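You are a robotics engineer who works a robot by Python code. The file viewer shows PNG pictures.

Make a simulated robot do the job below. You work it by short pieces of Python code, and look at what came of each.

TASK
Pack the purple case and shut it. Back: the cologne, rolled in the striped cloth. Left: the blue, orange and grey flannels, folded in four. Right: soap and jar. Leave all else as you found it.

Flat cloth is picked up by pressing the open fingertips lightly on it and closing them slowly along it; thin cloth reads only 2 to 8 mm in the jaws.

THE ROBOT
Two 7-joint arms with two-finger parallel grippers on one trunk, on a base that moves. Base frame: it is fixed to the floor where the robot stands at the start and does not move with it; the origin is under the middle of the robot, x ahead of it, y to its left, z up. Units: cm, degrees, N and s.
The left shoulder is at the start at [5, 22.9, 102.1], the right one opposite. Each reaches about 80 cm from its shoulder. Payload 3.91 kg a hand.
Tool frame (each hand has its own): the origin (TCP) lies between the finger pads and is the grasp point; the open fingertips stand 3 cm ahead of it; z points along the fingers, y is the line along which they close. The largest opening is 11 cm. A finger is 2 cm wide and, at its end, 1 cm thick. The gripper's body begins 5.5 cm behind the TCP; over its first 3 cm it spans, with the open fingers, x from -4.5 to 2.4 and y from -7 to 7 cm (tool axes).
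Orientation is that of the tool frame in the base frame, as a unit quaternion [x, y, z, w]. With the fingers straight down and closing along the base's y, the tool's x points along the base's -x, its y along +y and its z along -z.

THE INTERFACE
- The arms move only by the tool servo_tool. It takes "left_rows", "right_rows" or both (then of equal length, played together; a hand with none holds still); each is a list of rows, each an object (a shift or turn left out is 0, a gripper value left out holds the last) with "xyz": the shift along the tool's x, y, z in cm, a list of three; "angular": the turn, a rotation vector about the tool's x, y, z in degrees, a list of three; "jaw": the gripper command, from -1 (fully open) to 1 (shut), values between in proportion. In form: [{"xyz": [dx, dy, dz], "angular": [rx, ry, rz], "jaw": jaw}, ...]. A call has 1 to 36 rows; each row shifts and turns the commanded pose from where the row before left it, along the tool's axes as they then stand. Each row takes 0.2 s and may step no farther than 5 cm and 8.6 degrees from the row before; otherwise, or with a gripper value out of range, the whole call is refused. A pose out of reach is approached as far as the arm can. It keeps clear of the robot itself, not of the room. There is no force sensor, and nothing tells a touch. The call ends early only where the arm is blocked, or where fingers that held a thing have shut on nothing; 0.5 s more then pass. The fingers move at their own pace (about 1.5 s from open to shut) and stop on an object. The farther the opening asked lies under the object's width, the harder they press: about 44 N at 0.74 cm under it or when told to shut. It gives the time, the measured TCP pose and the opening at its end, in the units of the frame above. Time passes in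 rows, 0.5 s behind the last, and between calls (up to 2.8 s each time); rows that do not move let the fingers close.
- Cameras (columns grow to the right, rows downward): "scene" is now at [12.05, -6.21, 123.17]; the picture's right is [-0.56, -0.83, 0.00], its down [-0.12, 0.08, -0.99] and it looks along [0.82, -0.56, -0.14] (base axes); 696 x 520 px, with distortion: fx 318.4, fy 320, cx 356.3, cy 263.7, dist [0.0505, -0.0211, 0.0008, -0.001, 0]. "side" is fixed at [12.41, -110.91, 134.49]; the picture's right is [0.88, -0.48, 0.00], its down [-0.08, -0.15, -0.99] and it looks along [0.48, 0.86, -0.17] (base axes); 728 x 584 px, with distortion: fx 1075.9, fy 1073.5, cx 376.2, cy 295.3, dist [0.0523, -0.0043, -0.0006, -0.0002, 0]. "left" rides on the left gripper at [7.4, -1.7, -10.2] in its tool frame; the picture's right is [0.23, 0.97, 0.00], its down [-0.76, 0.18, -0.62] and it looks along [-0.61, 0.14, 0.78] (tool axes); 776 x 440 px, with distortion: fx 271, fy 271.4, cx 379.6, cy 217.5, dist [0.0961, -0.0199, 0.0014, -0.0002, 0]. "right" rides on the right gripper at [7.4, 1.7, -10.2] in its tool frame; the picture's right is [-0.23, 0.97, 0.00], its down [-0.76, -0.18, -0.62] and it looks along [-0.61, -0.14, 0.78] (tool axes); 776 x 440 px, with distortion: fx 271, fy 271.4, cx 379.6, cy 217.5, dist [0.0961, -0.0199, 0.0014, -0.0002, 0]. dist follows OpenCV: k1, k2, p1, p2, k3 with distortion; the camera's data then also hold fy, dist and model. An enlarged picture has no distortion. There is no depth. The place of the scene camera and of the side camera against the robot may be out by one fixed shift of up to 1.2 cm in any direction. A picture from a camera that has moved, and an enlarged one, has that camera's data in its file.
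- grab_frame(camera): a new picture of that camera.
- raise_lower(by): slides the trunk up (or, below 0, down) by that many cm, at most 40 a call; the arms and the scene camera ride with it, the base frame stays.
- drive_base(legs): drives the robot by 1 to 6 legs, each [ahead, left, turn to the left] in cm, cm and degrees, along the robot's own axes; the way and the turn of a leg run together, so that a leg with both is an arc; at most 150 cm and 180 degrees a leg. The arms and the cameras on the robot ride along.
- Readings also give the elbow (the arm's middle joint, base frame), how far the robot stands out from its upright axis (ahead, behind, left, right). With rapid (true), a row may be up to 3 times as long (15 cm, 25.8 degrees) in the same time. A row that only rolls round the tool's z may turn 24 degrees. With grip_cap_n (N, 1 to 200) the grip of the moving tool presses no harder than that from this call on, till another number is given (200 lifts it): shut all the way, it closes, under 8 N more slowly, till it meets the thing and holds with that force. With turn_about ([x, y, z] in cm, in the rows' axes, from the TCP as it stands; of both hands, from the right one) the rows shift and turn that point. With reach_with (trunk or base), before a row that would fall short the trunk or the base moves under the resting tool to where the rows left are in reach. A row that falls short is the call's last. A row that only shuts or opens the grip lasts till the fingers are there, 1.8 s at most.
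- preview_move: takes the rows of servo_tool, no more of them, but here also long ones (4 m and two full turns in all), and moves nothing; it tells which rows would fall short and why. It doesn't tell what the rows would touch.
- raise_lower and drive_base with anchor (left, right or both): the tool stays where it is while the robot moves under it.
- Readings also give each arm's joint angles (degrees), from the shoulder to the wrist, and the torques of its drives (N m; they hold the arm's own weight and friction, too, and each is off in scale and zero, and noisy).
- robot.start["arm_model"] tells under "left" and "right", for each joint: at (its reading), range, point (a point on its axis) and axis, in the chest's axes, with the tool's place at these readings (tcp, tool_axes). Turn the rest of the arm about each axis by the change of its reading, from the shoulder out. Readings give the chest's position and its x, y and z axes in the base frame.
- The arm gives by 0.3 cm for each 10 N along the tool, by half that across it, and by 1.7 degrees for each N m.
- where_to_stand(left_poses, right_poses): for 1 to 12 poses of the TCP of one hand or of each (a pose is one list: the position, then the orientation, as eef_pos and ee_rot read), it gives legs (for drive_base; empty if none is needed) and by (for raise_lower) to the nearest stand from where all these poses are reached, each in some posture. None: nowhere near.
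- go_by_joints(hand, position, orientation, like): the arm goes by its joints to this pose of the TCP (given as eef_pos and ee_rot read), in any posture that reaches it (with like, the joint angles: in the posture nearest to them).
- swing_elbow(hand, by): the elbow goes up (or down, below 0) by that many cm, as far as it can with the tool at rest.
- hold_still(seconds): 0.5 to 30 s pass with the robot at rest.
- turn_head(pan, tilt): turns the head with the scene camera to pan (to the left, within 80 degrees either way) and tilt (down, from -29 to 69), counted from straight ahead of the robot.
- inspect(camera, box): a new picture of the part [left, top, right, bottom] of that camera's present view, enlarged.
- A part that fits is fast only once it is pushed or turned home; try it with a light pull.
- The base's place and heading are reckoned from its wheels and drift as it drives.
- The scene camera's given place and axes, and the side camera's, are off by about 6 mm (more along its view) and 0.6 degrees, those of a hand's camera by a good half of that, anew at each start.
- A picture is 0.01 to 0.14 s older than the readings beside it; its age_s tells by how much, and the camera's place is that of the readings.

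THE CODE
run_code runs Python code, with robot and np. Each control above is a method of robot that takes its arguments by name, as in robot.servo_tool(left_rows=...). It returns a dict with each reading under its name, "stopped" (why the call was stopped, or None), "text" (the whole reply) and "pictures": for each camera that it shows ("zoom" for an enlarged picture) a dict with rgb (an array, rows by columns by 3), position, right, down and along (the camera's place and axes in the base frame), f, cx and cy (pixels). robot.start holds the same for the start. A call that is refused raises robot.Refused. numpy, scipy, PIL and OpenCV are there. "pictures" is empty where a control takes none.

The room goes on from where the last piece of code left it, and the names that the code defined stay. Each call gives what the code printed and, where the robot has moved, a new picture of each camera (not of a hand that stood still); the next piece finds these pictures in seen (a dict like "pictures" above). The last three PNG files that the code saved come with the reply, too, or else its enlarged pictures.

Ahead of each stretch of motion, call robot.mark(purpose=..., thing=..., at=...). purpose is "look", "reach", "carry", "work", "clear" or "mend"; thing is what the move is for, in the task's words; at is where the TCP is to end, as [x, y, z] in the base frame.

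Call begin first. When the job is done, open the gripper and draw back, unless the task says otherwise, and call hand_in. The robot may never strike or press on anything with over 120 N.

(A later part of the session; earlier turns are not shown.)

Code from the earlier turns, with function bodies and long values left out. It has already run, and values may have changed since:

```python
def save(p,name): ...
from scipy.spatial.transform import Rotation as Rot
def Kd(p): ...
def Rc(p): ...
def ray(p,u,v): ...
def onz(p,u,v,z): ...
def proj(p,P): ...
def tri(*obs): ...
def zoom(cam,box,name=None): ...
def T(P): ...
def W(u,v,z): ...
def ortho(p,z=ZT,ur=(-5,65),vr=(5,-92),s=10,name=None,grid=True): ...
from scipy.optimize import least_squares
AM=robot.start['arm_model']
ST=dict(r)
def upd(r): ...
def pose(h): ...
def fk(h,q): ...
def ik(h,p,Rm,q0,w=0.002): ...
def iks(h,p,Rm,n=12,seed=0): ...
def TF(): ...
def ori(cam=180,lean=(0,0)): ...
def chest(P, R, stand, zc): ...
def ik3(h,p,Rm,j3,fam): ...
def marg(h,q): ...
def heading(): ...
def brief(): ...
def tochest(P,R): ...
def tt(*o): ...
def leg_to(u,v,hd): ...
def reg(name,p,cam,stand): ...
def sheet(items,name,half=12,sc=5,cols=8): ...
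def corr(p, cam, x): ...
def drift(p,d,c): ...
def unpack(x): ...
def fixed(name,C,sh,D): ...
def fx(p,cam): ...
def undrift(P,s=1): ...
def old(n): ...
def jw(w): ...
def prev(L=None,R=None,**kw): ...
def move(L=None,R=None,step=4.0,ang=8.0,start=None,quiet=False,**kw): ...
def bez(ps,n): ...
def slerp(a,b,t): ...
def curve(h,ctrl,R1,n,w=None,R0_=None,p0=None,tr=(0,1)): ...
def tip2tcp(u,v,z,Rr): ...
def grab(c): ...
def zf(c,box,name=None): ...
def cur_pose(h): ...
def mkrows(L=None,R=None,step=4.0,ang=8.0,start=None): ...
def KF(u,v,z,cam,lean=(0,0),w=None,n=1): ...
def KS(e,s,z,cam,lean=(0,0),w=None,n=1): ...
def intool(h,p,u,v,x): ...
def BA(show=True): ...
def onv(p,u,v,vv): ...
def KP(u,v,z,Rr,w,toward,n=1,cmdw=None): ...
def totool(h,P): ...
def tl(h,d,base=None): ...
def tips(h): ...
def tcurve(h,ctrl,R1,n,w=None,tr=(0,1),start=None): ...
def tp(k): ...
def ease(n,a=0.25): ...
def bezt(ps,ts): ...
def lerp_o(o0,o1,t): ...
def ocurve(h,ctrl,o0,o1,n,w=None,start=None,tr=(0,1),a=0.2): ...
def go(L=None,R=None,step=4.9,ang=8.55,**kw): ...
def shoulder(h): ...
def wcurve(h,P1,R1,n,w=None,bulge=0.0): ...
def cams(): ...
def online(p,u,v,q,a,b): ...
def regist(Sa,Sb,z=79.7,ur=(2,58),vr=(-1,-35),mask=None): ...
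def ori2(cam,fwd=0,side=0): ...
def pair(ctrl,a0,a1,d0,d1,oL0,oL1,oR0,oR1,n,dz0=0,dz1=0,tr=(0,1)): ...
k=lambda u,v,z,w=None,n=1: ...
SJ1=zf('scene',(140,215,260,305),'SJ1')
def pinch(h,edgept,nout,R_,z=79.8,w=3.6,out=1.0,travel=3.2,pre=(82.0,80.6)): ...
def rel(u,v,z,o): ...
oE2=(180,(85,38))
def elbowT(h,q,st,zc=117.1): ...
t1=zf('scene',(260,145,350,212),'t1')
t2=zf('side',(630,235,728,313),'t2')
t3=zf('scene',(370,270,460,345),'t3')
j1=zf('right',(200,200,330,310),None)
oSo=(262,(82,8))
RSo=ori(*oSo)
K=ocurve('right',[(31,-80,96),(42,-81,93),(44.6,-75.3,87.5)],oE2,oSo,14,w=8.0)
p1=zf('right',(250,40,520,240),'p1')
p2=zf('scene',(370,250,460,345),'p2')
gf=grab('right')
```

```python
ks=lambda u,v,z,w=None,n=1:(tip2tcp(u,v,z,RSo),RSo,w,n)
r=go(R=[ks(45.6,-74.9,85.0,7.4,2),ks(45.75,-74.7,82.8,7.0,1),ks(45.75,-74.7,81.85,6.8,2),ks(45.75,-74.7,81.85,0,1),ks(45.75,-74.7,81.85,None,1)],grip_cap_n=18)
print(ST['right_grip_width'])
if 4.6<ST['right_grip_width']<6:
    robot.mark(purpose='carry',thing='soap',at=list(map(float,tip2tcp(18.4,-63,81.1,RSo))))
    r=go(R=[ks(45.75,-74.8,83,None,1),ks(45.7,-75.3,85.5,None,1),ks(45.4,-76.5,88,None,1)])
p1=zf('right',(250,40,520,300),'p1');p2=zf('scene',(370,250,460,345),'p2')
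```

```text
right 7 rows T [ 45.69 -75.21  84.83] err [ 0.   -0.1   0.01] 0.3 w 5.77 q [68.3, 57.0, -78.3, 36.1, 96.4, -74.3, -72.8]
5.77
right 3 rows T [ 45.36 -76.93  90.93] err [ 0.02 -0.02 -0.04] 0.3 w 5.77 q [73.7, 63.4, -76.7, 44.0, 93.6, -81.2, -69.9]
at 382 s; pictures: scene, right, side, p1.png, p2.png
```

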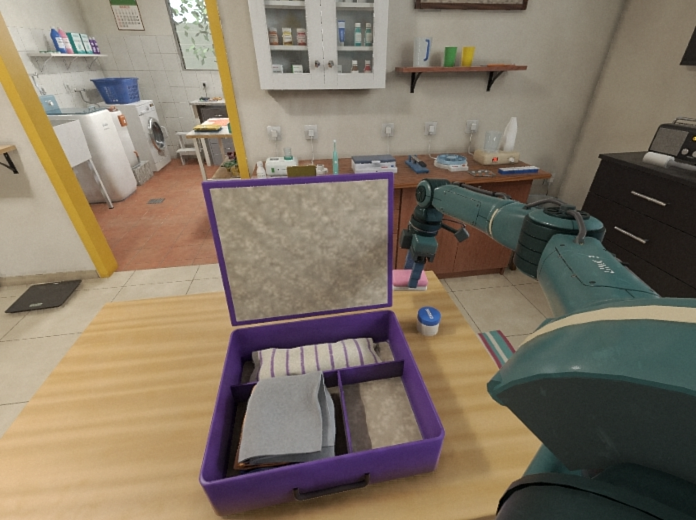

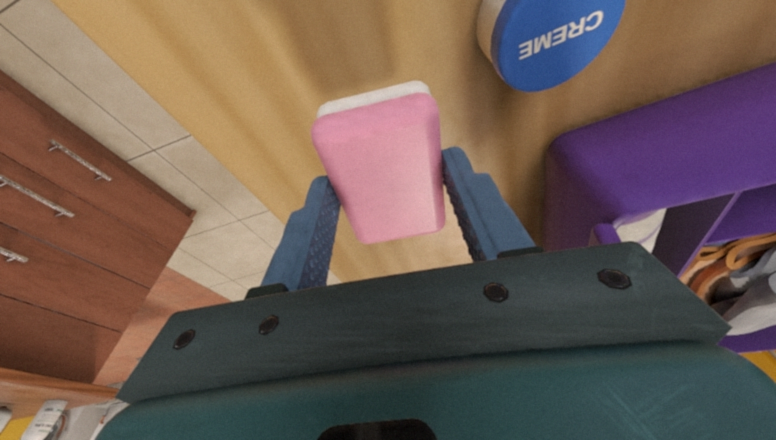

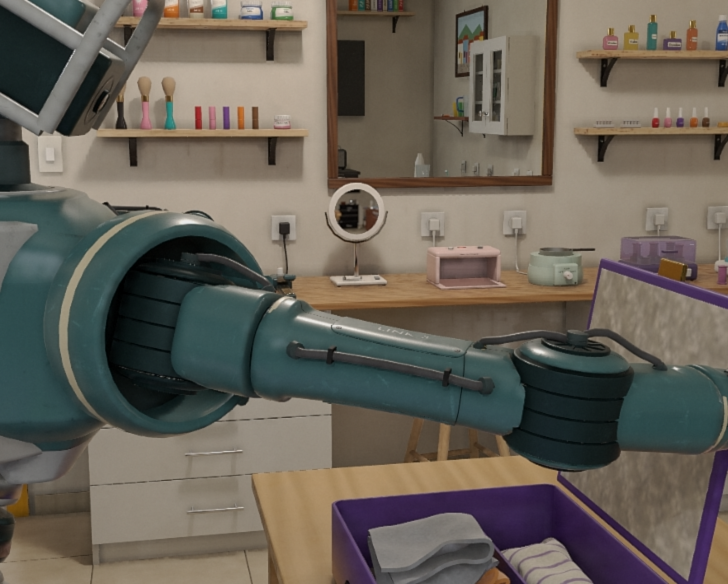

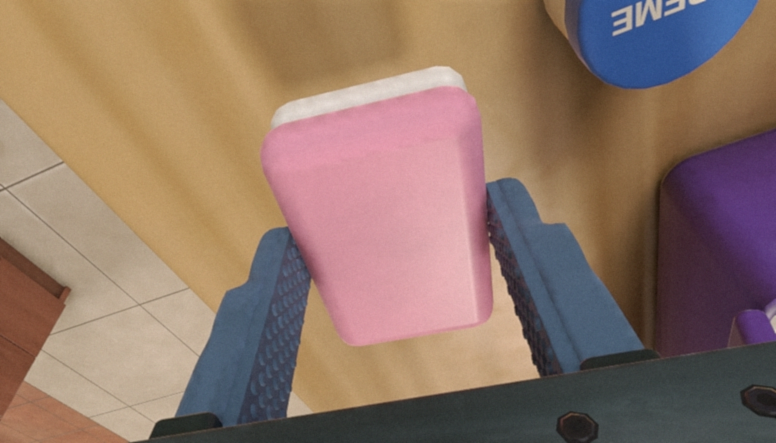

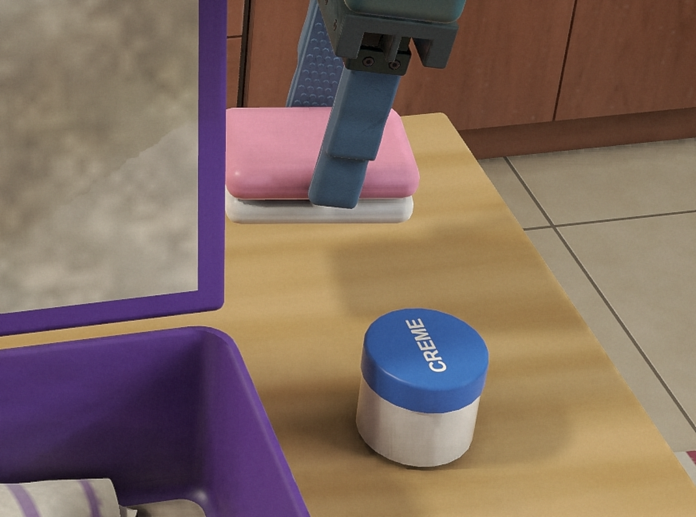

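```python
p3=zf('scene',(388,258,434,296),'p3')
p4=zf('right',(420,120,480,180),'p4')
p5=zf('right',(300,70,450,140),'p5')
print(T(p3['position']),T(p4['position']),T(tips('right')))
```

```text
[-16.7  -53.73 133.38] [ 42.89 -85.37  99.51] [ 45.4 -76.5  88. ]
at 382 s; pictures: p3.png, p4.png, p5.png
```

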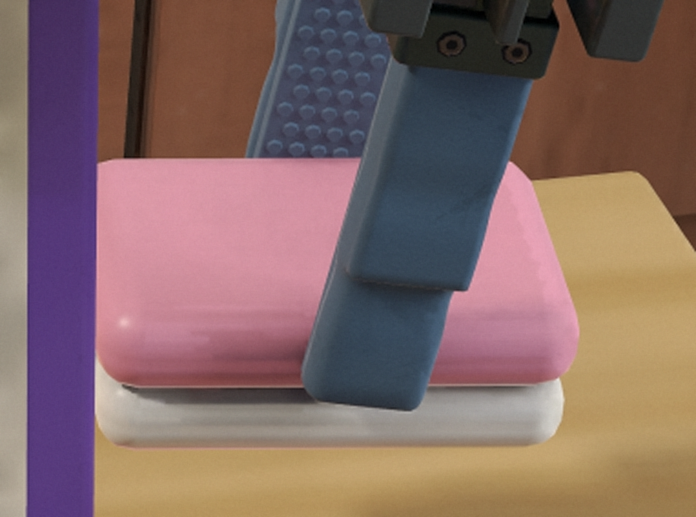

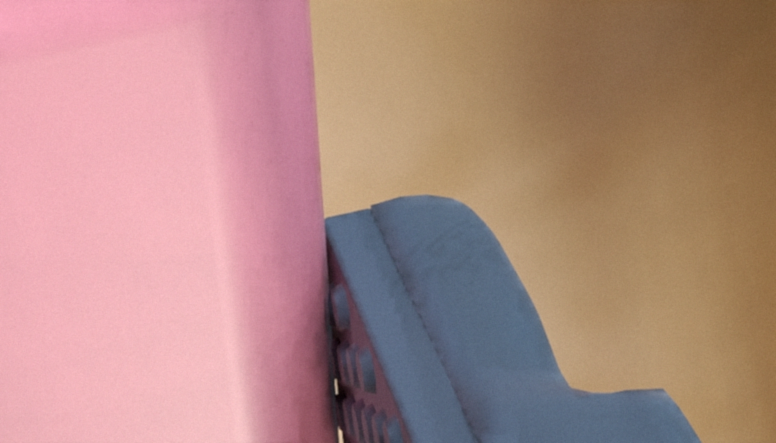

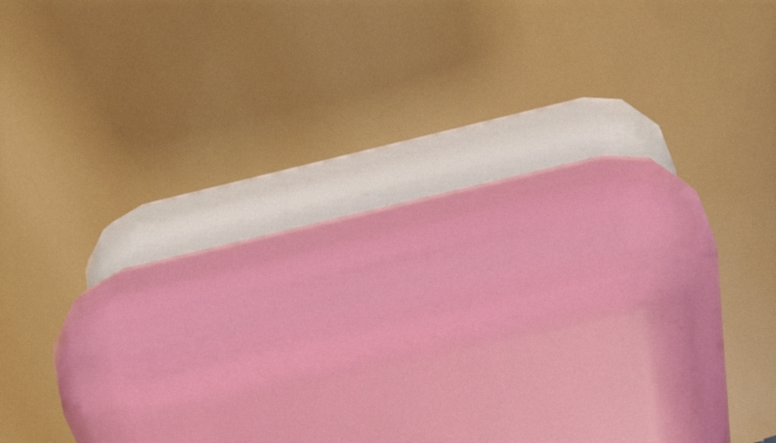

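```python
oSp=(271,(91,8));RSp=ori(*oSp)
K=ocurve('right',[(43,-80,92),(31,-82,95),(21,-72,96),(18,-63.2,93),(18,-63.1,88.5)],oSo,oSp,16)
robot.mark(purpose='carry',thing='soap',at=list(map(float,tip2tcp(18,-63.1,82.6,RSp))))
r=go(R=K)
p1=grab('right');ortho(p1,84.7,(0,36),(-45,-78),20,'o1');p2=zf('scene',(310,330,470,470),'p2')
```

```text
right 16 rows T [ 17.99 -63.55  91.44] err [-0.01 -0.03 -0.03] 0.5 w 5.77 q [68.6, 86.4, -82.4, 126.9, 82.8, -72.5, -16.7]
at 386 s; pictures: scene, right, side, o1.png, p2.png
```

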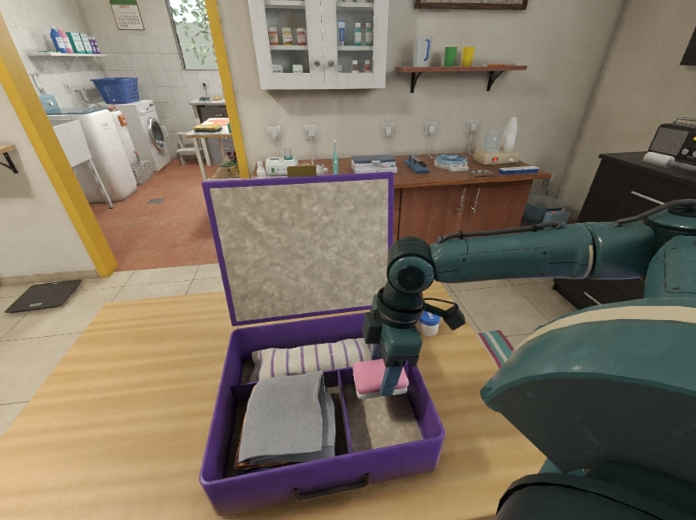

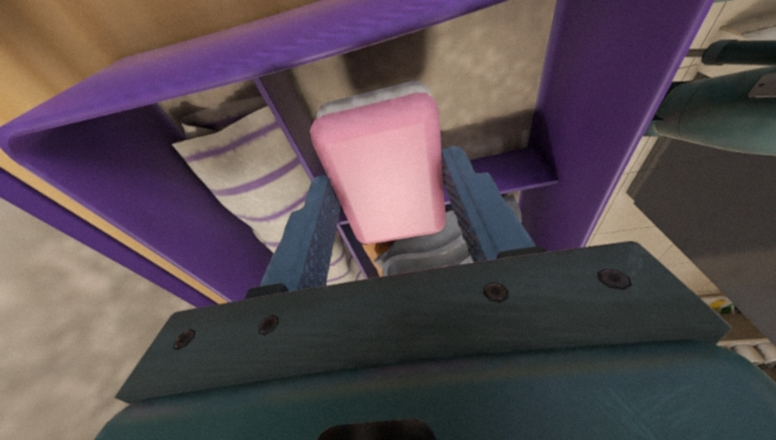

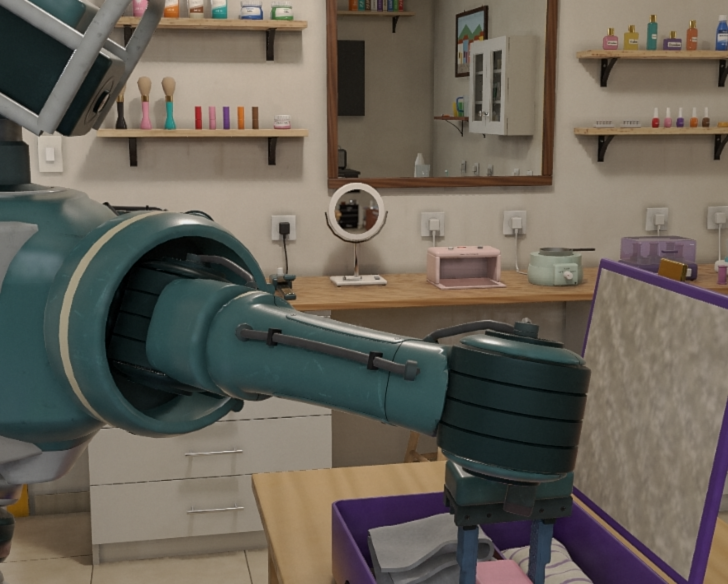

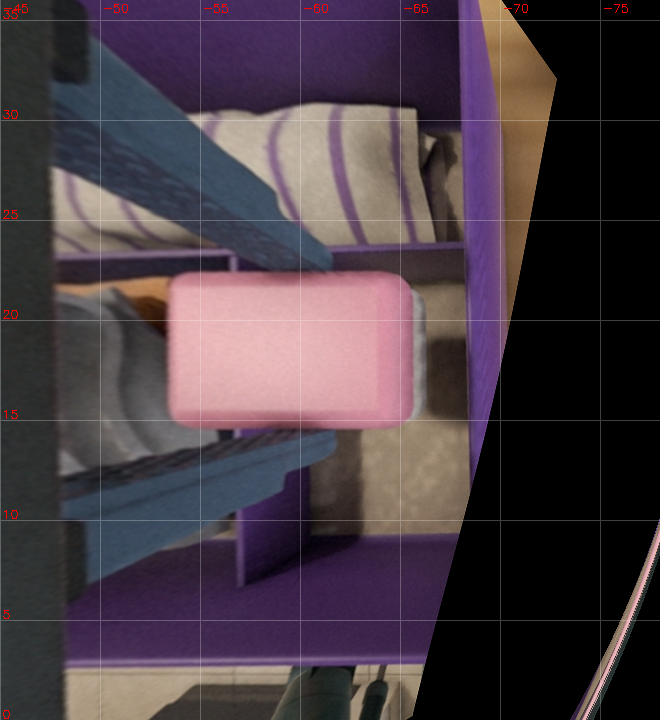

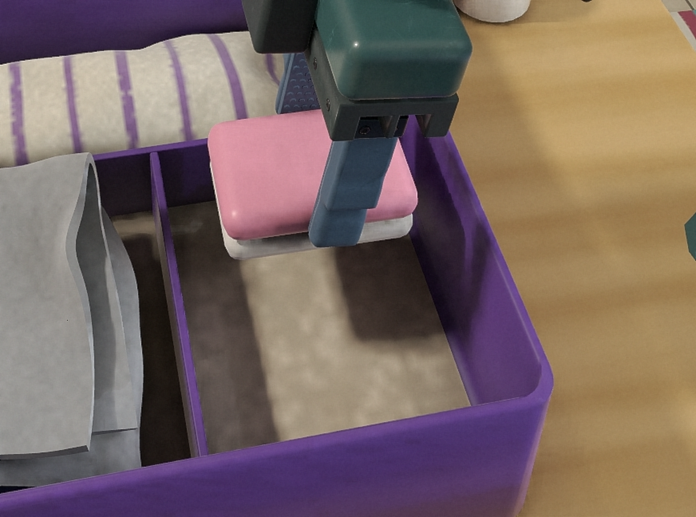

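```python
kp=lambda u,v,z,w=None,n=1:(tip2tcp(u,v,z,RSp),RSp,w,n)
r=go(R=[kp(18.2,-63.1,86.2,None,1),kp(18.2,-63.1,84.0,None,1),kp(18.2,-63.1,82.9,None,1),kp(18.2,-63.1,82.5,None,2)])
print(ST['right_joint torques'])
p1=zf('right',(250,40,520,300),'p1');p2=zf('scene',(310,330,470,470),'p2')
```

```text
right 5 rows T [ 18.2  -63.56  85.41] err [-0.   -0.04 -0.06] 0.5 w 5.77 q [61.8, 82.9, -86.6, 122.4, 75.5, -63.9, -16.1]
[6.61, 3.94, 5.66, 1.74, 0.01, 0.12, -0.08]
at 387 s; pictures: scene, right, side, p1.png, p2.png
```

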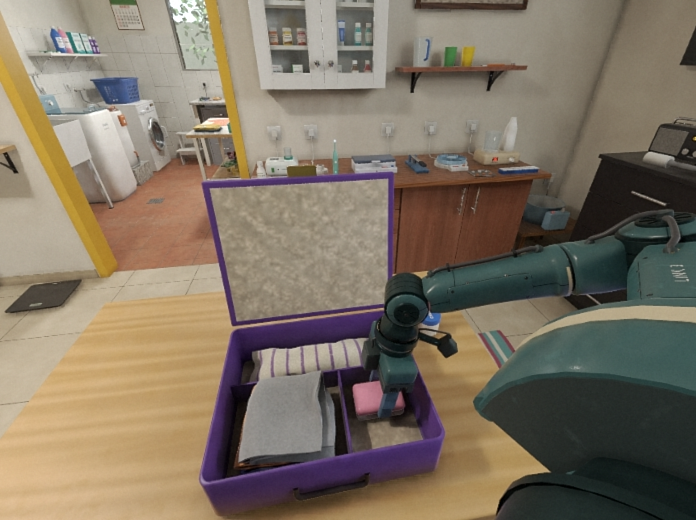

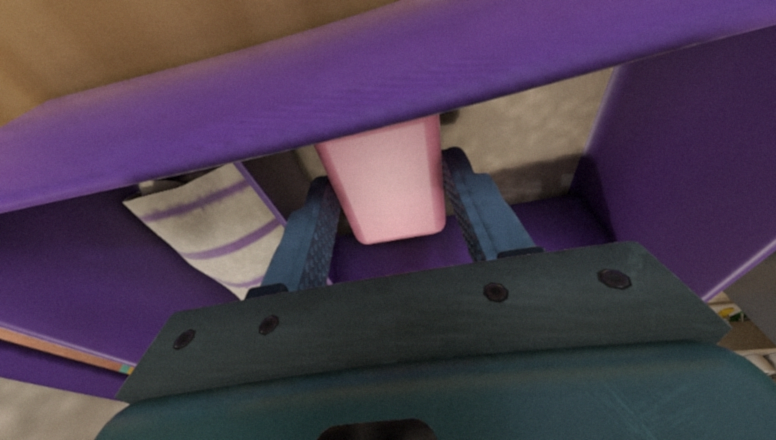

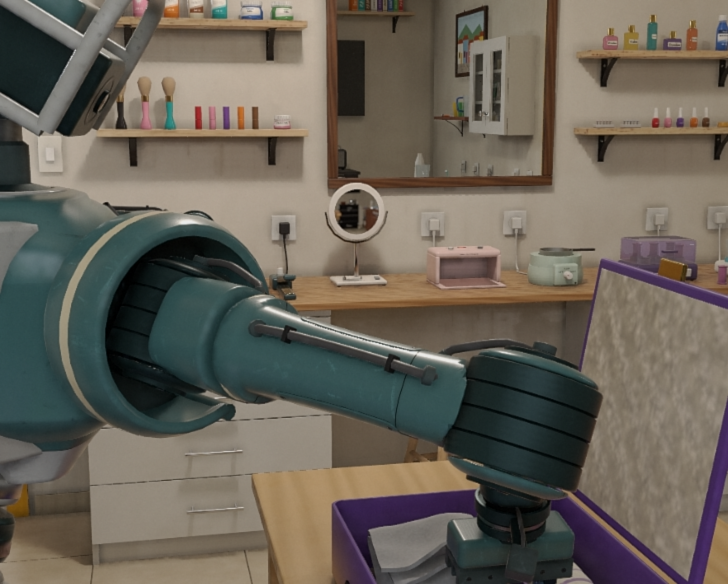

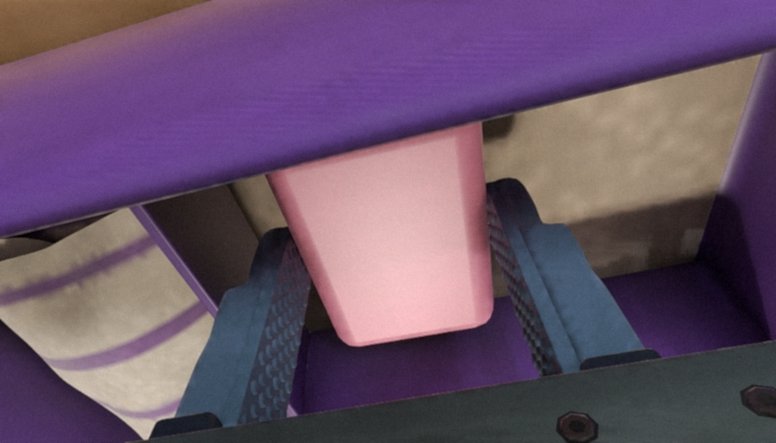

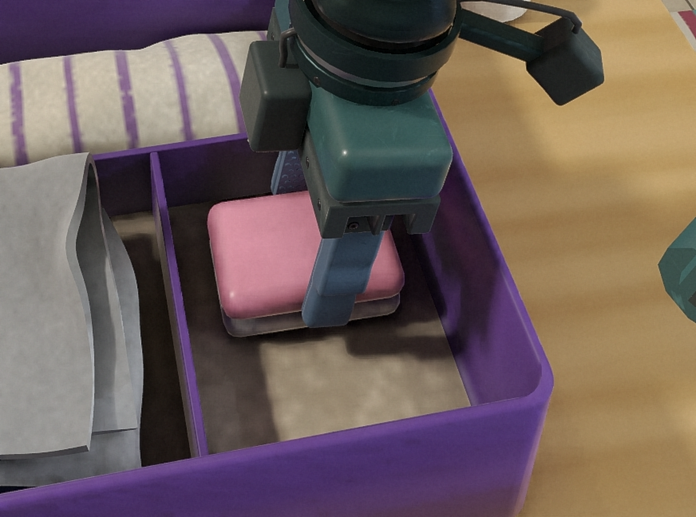

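```python
r=go(R=[kp(18.2,-63.1,82.2,None,2)])
robot.mark(purpose='clear',thing='soap',at=list(map(float,kp(18.2,-63.3,88)[0])))
r=go(R=[kp(18.2,-63.1,82.2,6.9,3),kp(18.2,-63.1,82.3,None,1),kp(18.2,-63.3,85,None,1),kp(18.2,-63.6,88.5,None,1)])
oJ=(180,(90,3));RJ=ori(*oJ)
K=ocurve('right',[(18.5,-65,95),(22,-77,96),(33,-80,93),(36,-78.9,88.5)],oSp,oJ,15,w=7.4,tr=(0.1,0.9))
robot.mark(purpose='reach',thing='jar',at=list(map(float,tip2tcp(36.1,-78.7,82,RJ))))
r=go(R=K)
p1=zf('right',(250,40,520,240),'p1');p2=zf('scene',(310,270,480,470),'p2')
```

```text
right 2 rows T [ 18.26 -63.55  85.3 ] err [ 0.05 -0.03  0.13] 0.3 w 5.77 q [61.6, 82.8, -86.6, 122.2, 75.5, -63.7, -16.3]
right 6 rows T [ 18.2  -64.    91.51] err [-0.01  0.02  0.04] 0.1 w 6.86 q [66.7, 87.2, -80.4, 126.6, 83.3, -72.3, -18.2]
right 24 rows T [ 35.97 -79.05  91.48] err [-0.03  0.   -0.02] 0.3 w 7.36 q [67.8, 83.5, -76.8, 80.3, 91.5, -79.6, 29.3]
at 395 s; pictures: scene, right, side, p1.png, p2.png
```

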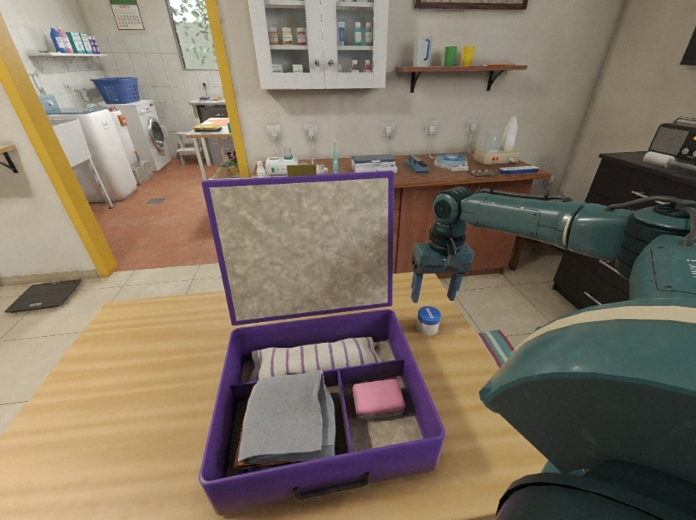

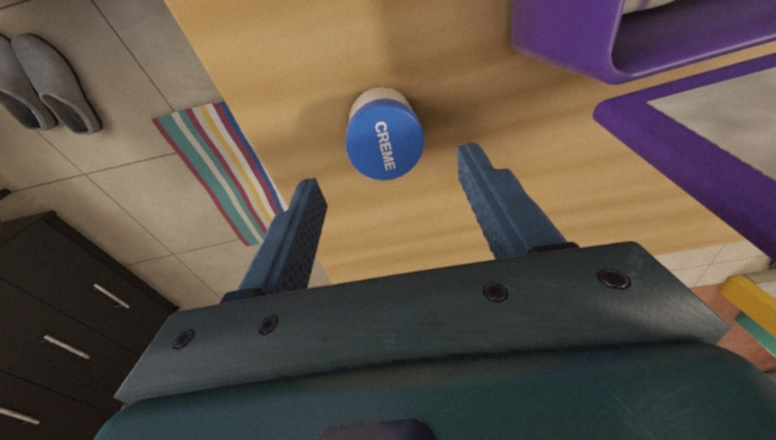

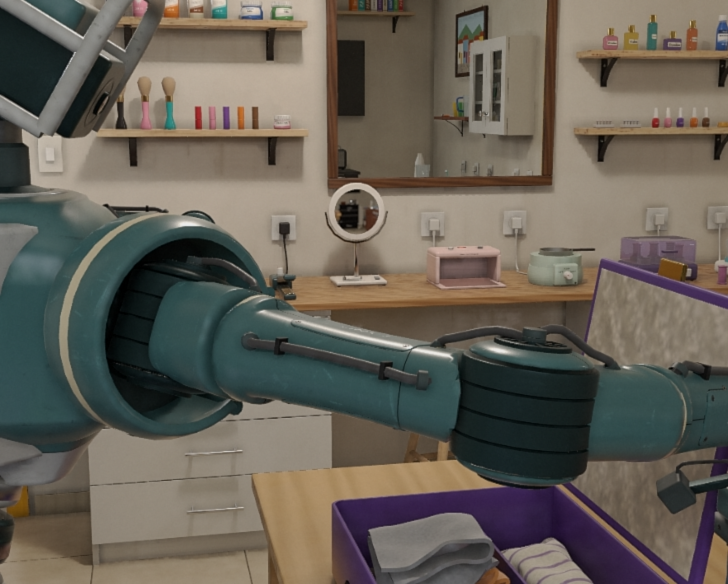

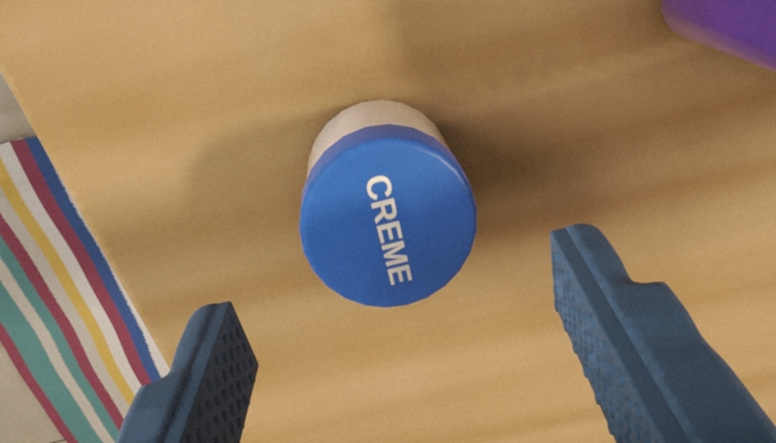

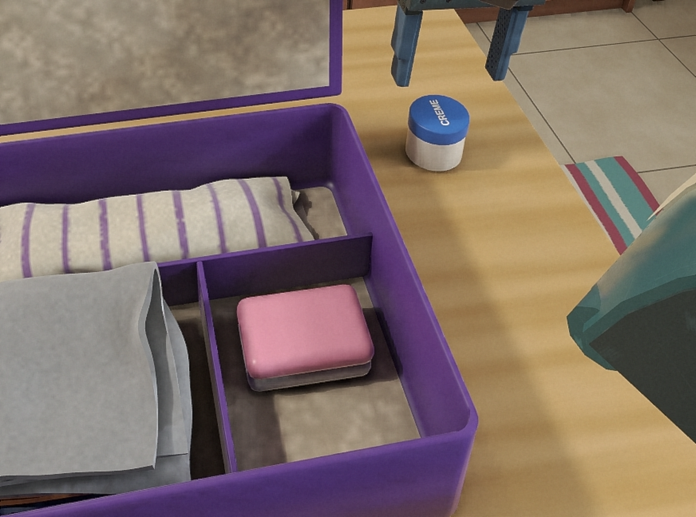

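```python
print(tt((p1,389,229),(p2,438,111)),T(onz(p1,389,229,84.5)))
print([T(onz(p1,x,y,84.3)) for x,y in [(301,228),(477,215),(388,306)]])
print('soap',[T(onz(p2,x,y,83.7)) for x,y in [(240,299),(352,285),(373,345),(250,366)]])
```

```text
(array([ 35.81, -78.75,  84.74]), array([0.3, 0.3])) [ 35.71 -78.99  84.5 ]
[array([ 35.15, -81.44,  84.3 ]), array([ 36.  , -76.46,  84.3 ]), array([ 38.28, -79.57,  84.3 ])]
soap [array([ 20.51, -58.87,  83.7 ]), array([ 20.44, -66.81,  83.7 ]), array([ 15.66, -66.96,  83.7 ]), array([ 15.42, -58.77,  83.7 ])]
at 395 s; pictures: none, as the robot has not moved
```

```python
kj=lambda u,v,z,w=None,n=1:(tip2tcp(u,v,z,RJ),RJ,w,n)
r=go(R=[kj(35.8,-79,86,7.2,1),kj(35.7,-79,83.4,6.9,1),kj(35.7,-79,82.0,6.6,2),kj(35.7,-79,82.0,0,1),kj(35.7,-79,82.0,None,1)],grip_cap_n=20)
print(ST['right_grip_width'])
if 4.4<ST['right_grip_width']<5.6:
    robot.mark(purpose='carry',thing='jar',at=list(map(float,tip2tcp(10.9,-63,82.5,RJ))))
    K=ocurve('right',[(35.5,-79.3,90),(27,-78,96),(14,-66,96.5),(11,-63.1,94),(11,-63.1,88.5)],oJ,oJ,16)
    r=go(R=K)
p1=grab('right');ortho(p1,84.0,(0,30),(-48,-78),22,'o1');p2=zf('scene',(310,330,470,490),'p2')
```

```text
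right 6 rows T [ 35.64 -79.17  84.96] err [-0.06 -0.01 -0.04] 0.4 w 5.23 q [64.3, 80.8, -84.2, 77.1, 93.0, -68.6, 28.2]
5.23
right 16 rows T [ 10.98 -63.28  91.45] err [-0.02 -0.02 -0.05] 0.1 w 5.23 q [61.2, 85.6, -77.4, 140.4, 76.2, -78.5, 88.8]
at 401 s; pictures: scene, right, side, o1.png, p2.png
```

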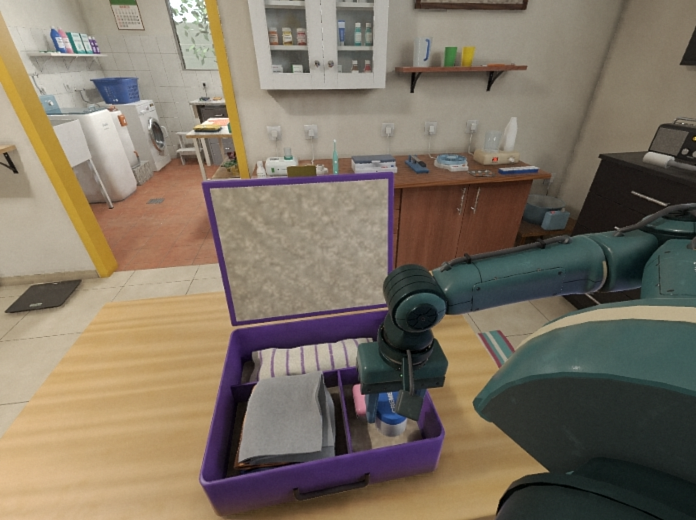

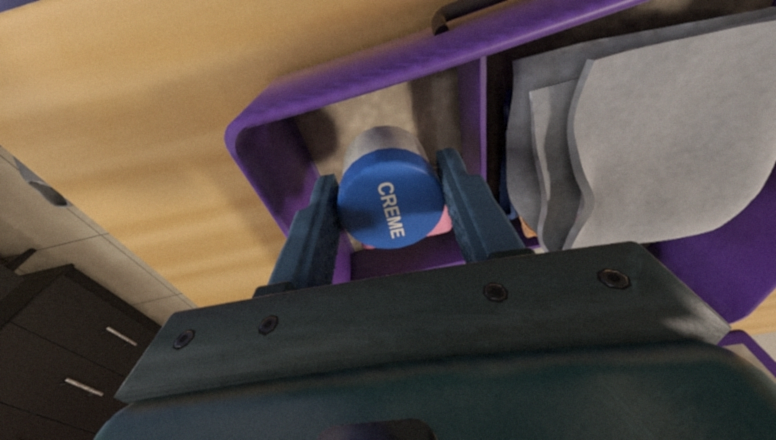

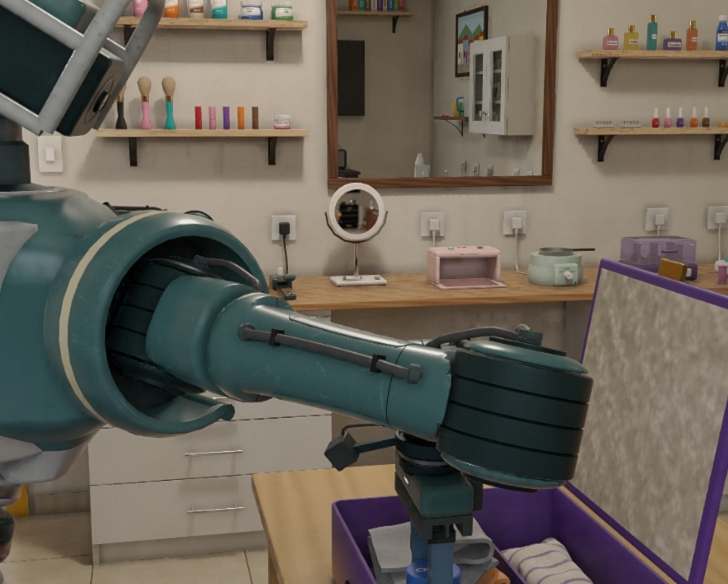

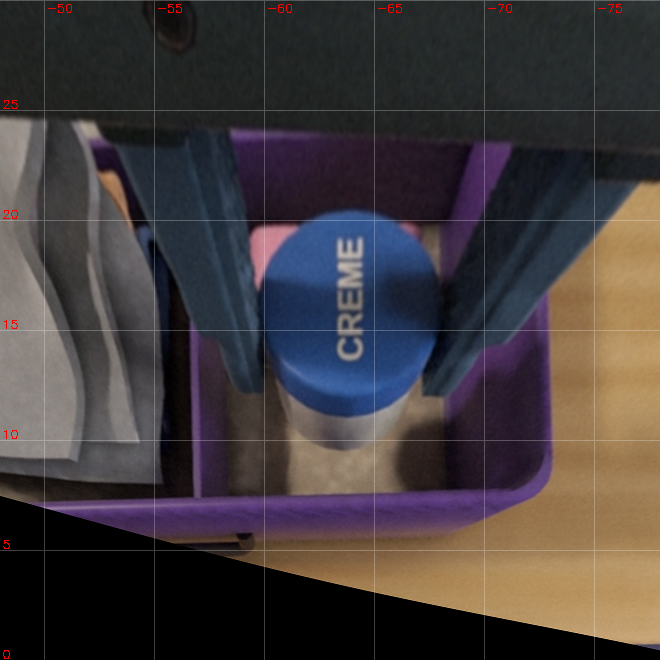

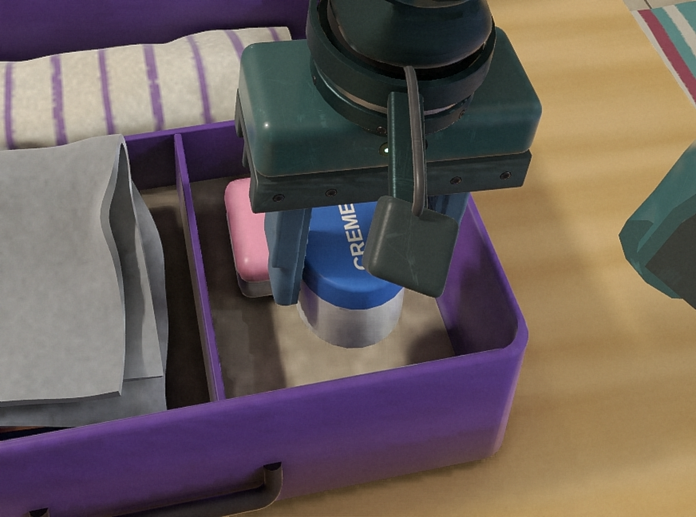

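```python
r=go(R=[kj(11.1,-63.1,86.2,None,1),kj(11.1,-63.1,84.0,None,1),kj(11.1,-63.1,82.9,None,1),kj(11.1,-63.1,82.4,None,2)])
print('tab TL',tt((t1,210,164),(t2,237,177)),'TR',tt((t1,430,154),(t2,405,219)))
print('tab root L',tt((t1,216,250),(t2,208,297)),'R',tt((t1,436,238),(t2,372,346)))
a=grab('scene');c=grab('side')
l1_=zf('scene',(190,160,250,205),'l1');l2_=zf('side',(570,245,650,309),'l2');l3_=zf('side',(530,455,630,535),'l3');l4_=zf('scene',(210,300,270,345),'l4')
```

```text
right 5 rows T [ 11.03 -63.31  85.49] err [-0.07 -0.06  0.09] 0.2 w 5.23 q [53.6, 82.0, -82.6, 135.6, 65.2, -71.1, 90.1]
tab TL (array([ 39.02, -50.45, 118.3 ]), array([0.03, 0.03])) TR (array([ 39.11, -55.24, 118.33]), array([0.02, 0.02]))
tab root L (array([ 38.69, -50.38, 116.53]), array([0., 0.])) R (array([ 38.72, -55.23, 116.58]), array([0.02, 0.02]))
at 402 s; pictures: scene, right, side, l2.png, l3.png, l4.png
```

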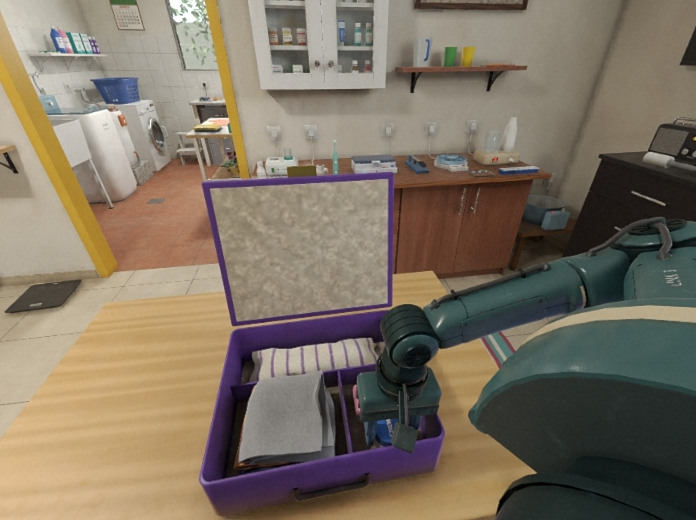

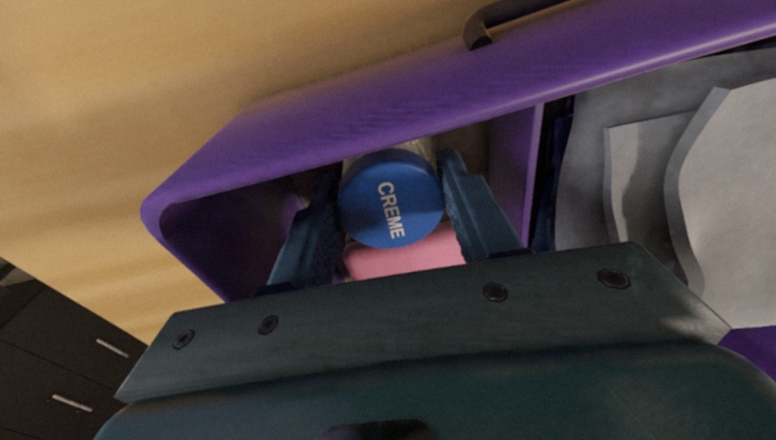

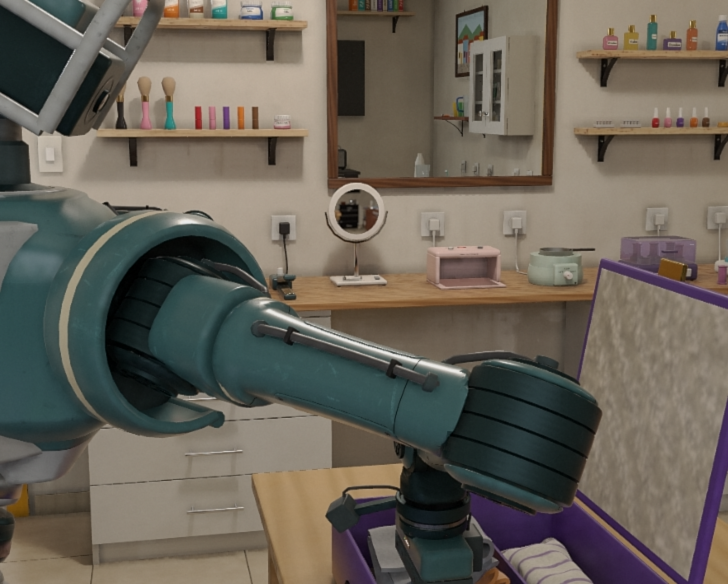

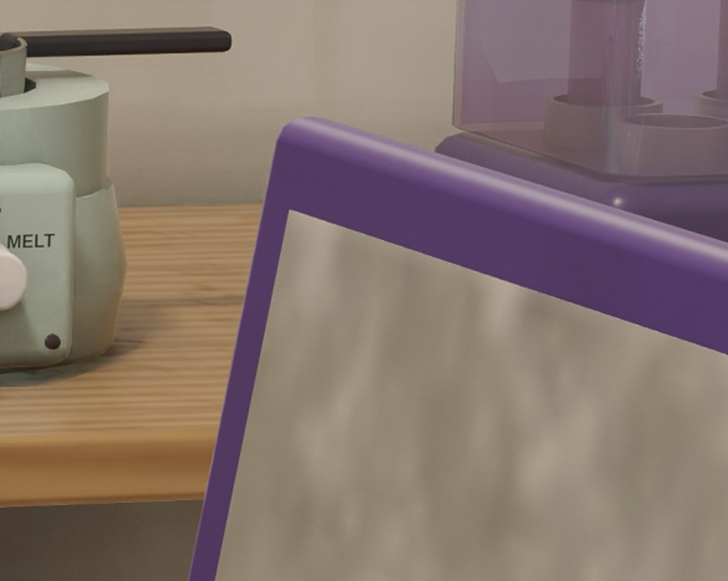

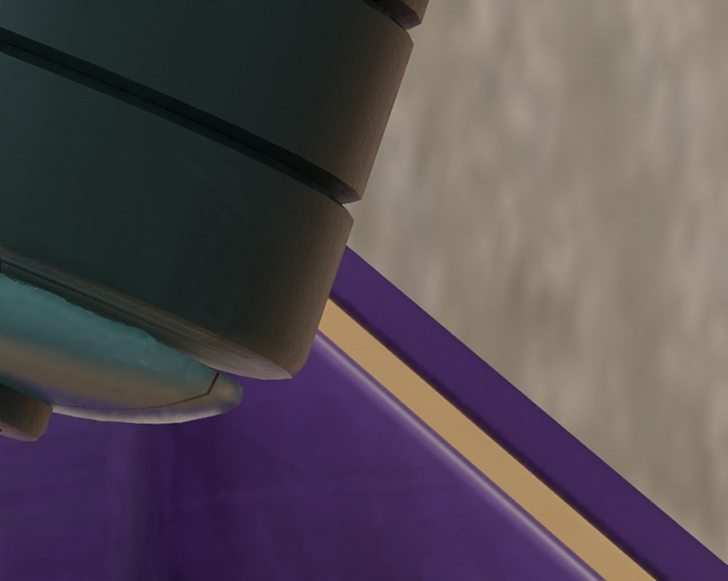

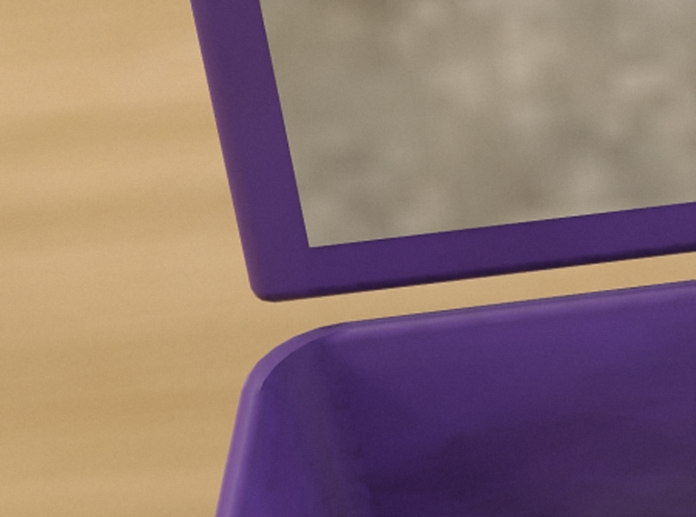

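```python
HC=np.array([34.2,-52.95,89.1]);ca=np.radians(1.0)
cu=np.array([np.cos(ca),np.sin(ca),0]);cv_=np.array([-np.sin(ca),np.cos(ca),0]);cz=np.array([0,0,1.])
def lidk(th,rho=28.9,dv=0.9,dn=0,psi=55,back=0,w=None,n=1):
    t=np.radians(th);p=np.radians(psi)
    rr=-np.cos(t)*cu+np.sin(t)*cz;nn=np.sin(t)*cu+np.cos(t)*cz
    z=-np.cos(p)*rr+np.sin(p)*cv_;x=np.sin(p)*rr+np.cos(p)*cv_;y=np.cross(z,x)
    Q=Rot.from_matrix(TF()@np.array([x,y,z]).T);P=HC+rho*rr+dv*cv_+dn*nn-back*z
    return (tip2tcp(*P,Q),Q,w,n)
st=(*T(np.array(ST['chest position']))[:2],33.3)
for psi in (55,62):
  print('psi',psi)
  for th in (100,85,70,55,40,25,10,0):
    kk=lidk(th,psi=psi)
    for j3 in (-90,-60):
        q=ik3('right',*tochest(kk[0],kk[1]),j3,'B')
        print(th,q,None if q is None else elbowT('right',q,st)[[3,5]].tolist())
print(ST['right_joint angles'])
```

```text
psi 55
100 [106.02  60.86 -90.    58.97 139.56 -80.85 128.82] [[16.0, -83.2, 121.7], [41.7, -69.9, 130.0]]
100 [ 89.44  58.6  -60.    58.97 123.45 -87.53 134.75] [[16.9, -82.0, 117.9], [41.7, -69.9, 130.0]]
85 [110.49  77.14 -90.    93.38 129.01 -64.81 135.18] [[11.4, -90.6, 120.2], [30.9, -70.1, 130.5]]
85 [ 85.68  75.55 -60.    93.38 121.84 -69.87 139.07] [[12.3, -89.8, 117.4], [30.9, -70.1, 130.5]]
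70 [112.34  89.86 -90.   120.   114.45 -53.09 141.68] [[6.8, -95.1, 117.9], [20.3, -70.3, 128.1]]
70 [ 82.39  89.84 -60.   120.   114.38 -53.16 141.72] [[6.8, -95.1, 117.8], [20.3, -70.3, 128.1]]
55 None None
55 None None
40 None None
40 None None
25 [  34.03   99.02  -90.    161.87  -54.23  -46.78 -141.6 ] [[3.8, -97.0, 119.5], [-3.1, -70.7, 106.7]]
25 [   2.41  100.    -60.    161.85  -56.12  -51.39 -137.98] [[5.8, -95.6, 120.8], [-3.1, -70.6, 106.6]]
10 [  11.66   79.77  -90.    146.41  -83.22  -61.91 -148.86] [[6.0, -94.7, 109.8], [-6.4, -70.8, 96.3]]
10 [ -16.88   78.28  -60.    146.41  -84.3   -56.23 -149.59] [[3.5, -96.1, 109.2], [-6.4, -70.8, 96.3]]
0 [   7.64   70.44  -90.    132.19  -94.69  -66.54 -149.2 ] [[5.2, -93.2, 105.0], [-7.0, -70.8, 89.1]]
0 [ -19.3    67.82  -60.    132.19  -99.5   -56.48 -147.78] [[0.7, -95.6, 104.2], [-7.0, -70.8, 89.1]]
psi 62
100 [103.64  64.36 -90.    62.49 145.73 -75.16 125.71] [[15.4, -84.8, 120.7], [41.3, -71.3, 127.7]]
100 [ 85.78  62.19 -60.    62.49 130.52 -80.87 132.22] [[16.2, -83.7, 116.9], [41.3, -71.3, 127.7]]
85 [107.49  79.96 -90.    94.46 135.83 -59.16 128.73] [[10.6, -91.6, 119.3], [31.1, -71.5, 128.2]]
85 [ 81.75  78.66 -60.    94.46 129.41 -62.87 132.64] [[11.2, -91.1, 117.0], [31.1, -71.5, 128.2]]
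70 [108.36  92.7  -90.   119.61 122.67 -46.44 131.68] [[5.6, -96.0, 117.3], [21.1, -71.7, 126.0]]
70 [ 77.33  93.13 -60.   119.61 124.48 -45.05 130.4 ] [[5.4, -96.1, 118.1], [21.1, -71.7, 126.0]]
55 None None
55 None None
40 None None
40 None None
25 None None
25 None None
10 [  14.42   84.5   -90.    144.13  -89.96  -54.59 -138.11] [[6.0, -95.2, 112.3], [-4.1, -72.1, 95.9]]
10 [ -14.59   83.68  -60.    144.13  -90.85  -51.45 -138.09] [[4.7, -96.1, 111.9], [-4.1, -72.1, 95.9]]
0 [  10.01   74.62  -90.    131.04  -99.86  -60.24 -141.1 ] [[5.8, -93.9, 107.1], [-4.7, -72.1, 89.1]]
0 [ -17.16   72.52  -60.    131.04 -104.4   -52.31 -139.05] [[2.2, -95.8, 106.3], [-4.7, -72.1, 89.1]]
[53.6, 82.0, -82.6, 135.6, 65.2, -71.1, 90.1]
at 402 s; pictures: none, as the robot has not moved
```

```python
for psi in (90,78):
  print('psi',psi)
  for th in (100,85,70,55,40,25,10,3):
    kk=lidk(th,rho=25.3,dv=-14.7,psi=psi)
    for j3 in (-90,):
        q=ik3('right',*tochest(kk[0],kk[1]),j3,'B')
        print(th,q,None if q is None else elbowT('right',q,st)[[3,5]].tolist())
e1=zf('scene',(360,160,420,205),'e1');e2=zf('scene',(360,285,420,330),'e2')
for nm,(x,y) in dict(a=(393,176),b=(392,303),c=(203,184),d=(232,323)).items():
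    o,r_=ray(a,x,y);oT=T(o);dT=TF().T@r_;nn=np.sin(np.radians(100))*cu+np.cos(np.radians(100))*cz
    t_=((HC-0.4*nn-oT)@nn)/(dT@nn);print(nm,np.round(oT+t_*dT,2))
```

```text
psi 90
100 [  84.53   83.66  -90.     60.7  -177.05  -80.81   94.92] [[9.5, -92.9, 116.6], [39.2, -89.5, 114.0]]
85 [  84.01   97.05  -90.     82.24 -176.66  -72.7    78.95] [[3.7, -97.2, 117.3], [32.6, -89.7, 114.3]]
70 None None
55 None None
40 None None
25 None None
10 None None
3 [  14.78   98.08  -90.    107.01 -147.6   -74.6   -79.23] [[4.7, -96.5, 119.4], [9.6, -90.1, 90.4]]
psi 78
100 [ 92.48  81.94 -90.    58.57 166.87 -83.85 103.87] [[10.1, -92.2, 117.4], [40.0, -89.1, 118.5]]
85 [ 93.84  97.71 -90.    84.1  165.18 -71.61  92.98] [[3.4, -97.4, 116.9], [32.2, -89.2, 118.9]]
70 None None
55 None None
40 None None
25 None None
10 None None
3 [   7.4    99.09  -90.    113.41 -134.08  -74.08  -92.02] [[4.8, -96.3, 120.0], [5.0, -89.7, 90.7]]
a [ 38.8  -68.95 115.89]
b [ 34.28 -69.13  90.24]
c [ 38.29 -36.68 116.2 ]
d [ 33.66 -36.66  89.95]
at 402 s; pictures: e1.png, e2.png
```

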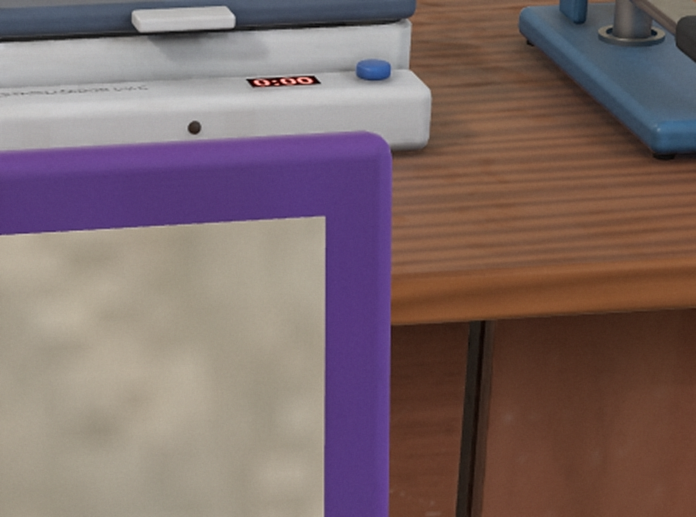

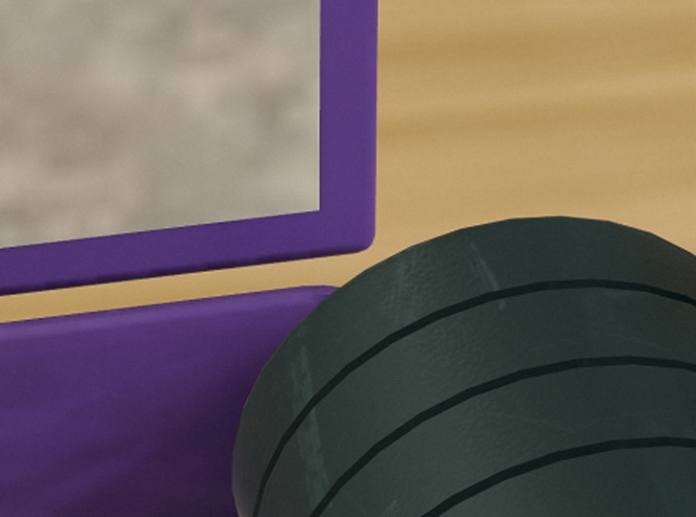

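```python
def pv(K,h='right'):
    out,_,_=mkrows(**{('R' if h=='right' else 'L'):[(k_[0],k_[1],None,1) for k_ in K]},step=80,ang=100)
    t=robot.preview_move(**{h+'_rows':out[h]})['text'];print(len(out[h]),t[:900])
for psi in (90,78):
    K=[kj(11.1,-63.3,92),lidk(100,rho=25.3,dv=-14.3,psi=psi,back=7),lidk(100,rho=25.3,dv=-14.3,psi=psi)]+[lidk(th,rho=25.3,dv=-14.3,psi=psi) for th in (85,70,55,40,25,10,3)]+[lidk(3,rho=25.3,dv=-14.3,psi=psi,back=5)]
    pv(K)
lo,hi=np.array(AM['right']['range']).T;print(lo,hi)
def ikall(h,P,Rq,fam='B',stand=None,zc=117.05):
    p,Rm=tochest(P,Rq) if stand is None else chest(P,Rq,stand,zc);res=[]
    lo,hi=np.array(AM[h]['range']).T
    for j3 in (-110,-90,-70,-50,-30,-10,10):
        q0=np.array([60-j3*0.2,60,j3,80,0,0,0],float)
        def f1(x):
            q=q0.copy();q[[0,1,3]]=x;return fk(h,q)[2][5]-(p-19.0*Rm[:,2])
        s=least_squares(f1,q0[[0,1,3]],bounds=([-66,-23,2],[170,147,144]))
        if np.linalg.norm(s.fun)>0.3: continue
        q=q0.copy();q[[0,1,3]]=s.x
        for st_ in ([-110,70,0],[-110,70,150],[0,70,-100],[100,70,0]):
            def f2(x):
                qq=q.copy();qq[4:]=x;return Rot.from_matrix(fk(h,qq)[1]@Rm.T).as_rotvec()
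            s=least_squares(f2,np.array(st_,float))
            if np.linalg.norm(s.fun)<1e-3: break
        q[4:]=(s.x+180)%360-180
        if (q[5]>0)!=(fam=='A'): q[4]+=180;q[5]*=-1;q[6]+=180;q[4:]=(q[4:]+180)%360-180
        res.append(np.round(q))
    return res
for th in (100,70,40,20,3):
    kk=lidk(th,rho=25.3,dv=-14.3,psi=90);print(th)
    for q in ikall('right',kk[0],kk[1]): print('   ',q,elbowT('right',q,st)[3])
```

```text
12 every row is in reach
12 every row is in reach
[ -66.  -23. -147.    2. -164. -115. -172.] [170. 147. 147. 144. 164. 115. 172.]
100
    [ 101.   83. -110.   61. -173.  -80.   93.] [  9.7 -92.7 117.5]
    [  85.   84.  -90.   61. -177.  -80.   95.] [  9.3 -93.  116.6]
    [ 68.  83. -70.  61. 179. -80.  97.] [  9.5 -92.8 115.6]
    [ 52.  82. -50.  61. 175. -80.  99.] [  9.4 -92.8 114.5]
    [ 38.  79. -30.  61. 168. -81. 103.] [  9.5 -92.5 112.7]
    [ 28.  73. -10.  61. 156. -83. 109.] [  9.5 -91.6 109.7]
    [ 28.  62.  10.  61. 136. -89. 119.] [ 10.3 -88.7 105.4]
70
    [ 109.  110. -110.   99.  174.  -67.   69.] [ -2.3 -99.6 113.6]
    [  79.  108.  -90.   99. -174.  -67.   58.] [ -1.6 -99.6 118.6]
    [  49.  110.  -70.   99. -161.  -70.   47.] [ -0.7 -98.6 123.4]
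    [   8.  120.  -50.   99. -140.  -80.   29.] [  2.7 -93.7 131.3]
40
    [  83.  122. -110.  117. -176.  -64.   12.] [  -9.2 -101.2  118.2]
    [  46.  118.  -90.  117. -157.  -69.   -8.] [ -4. -99. 126.]
    [   9.  122.  -70.  117. -141.  -79.  -25.] [  1.8 -94.  131.9]
20
    [  53.  112. -110.  116. -159.  -68.  -42.] [ -2.6 -99.5 122.5]
    [  24.  110.  -90.  116. -149.  -73.  -53.] [  1.6 -97.2 125.1]
    [  -5.  112.  -70.  116. -140.  -79.  -62.] [  5.6 -94.1 126.9]
    [ -41.  122.  -50.  116. -128.  -93.  -75.] [ 12.2 -87.  127.7]
3
    [  38.   98. -110.  108. -151.  -72.  -76.] [  3.4 -97.3 118.6]
    [  15.   98.  -90.  108. -148.  -74.  -79.] [  4.7 -96.5 119.4]
    [  -8.   98.  -70.  108. -144.  -76.  -82.] [  6.  -95.6 119.4]
    [ -31.  101.  -50.  108. -140.  -79.  -86.] [  7.9 -94.1 120.2]
    [ -63.  112.  -30.  108. -129.  -89.  -96.] [ 12.8 -89.  120.4]
at 402 s; pictures: scene, side
```

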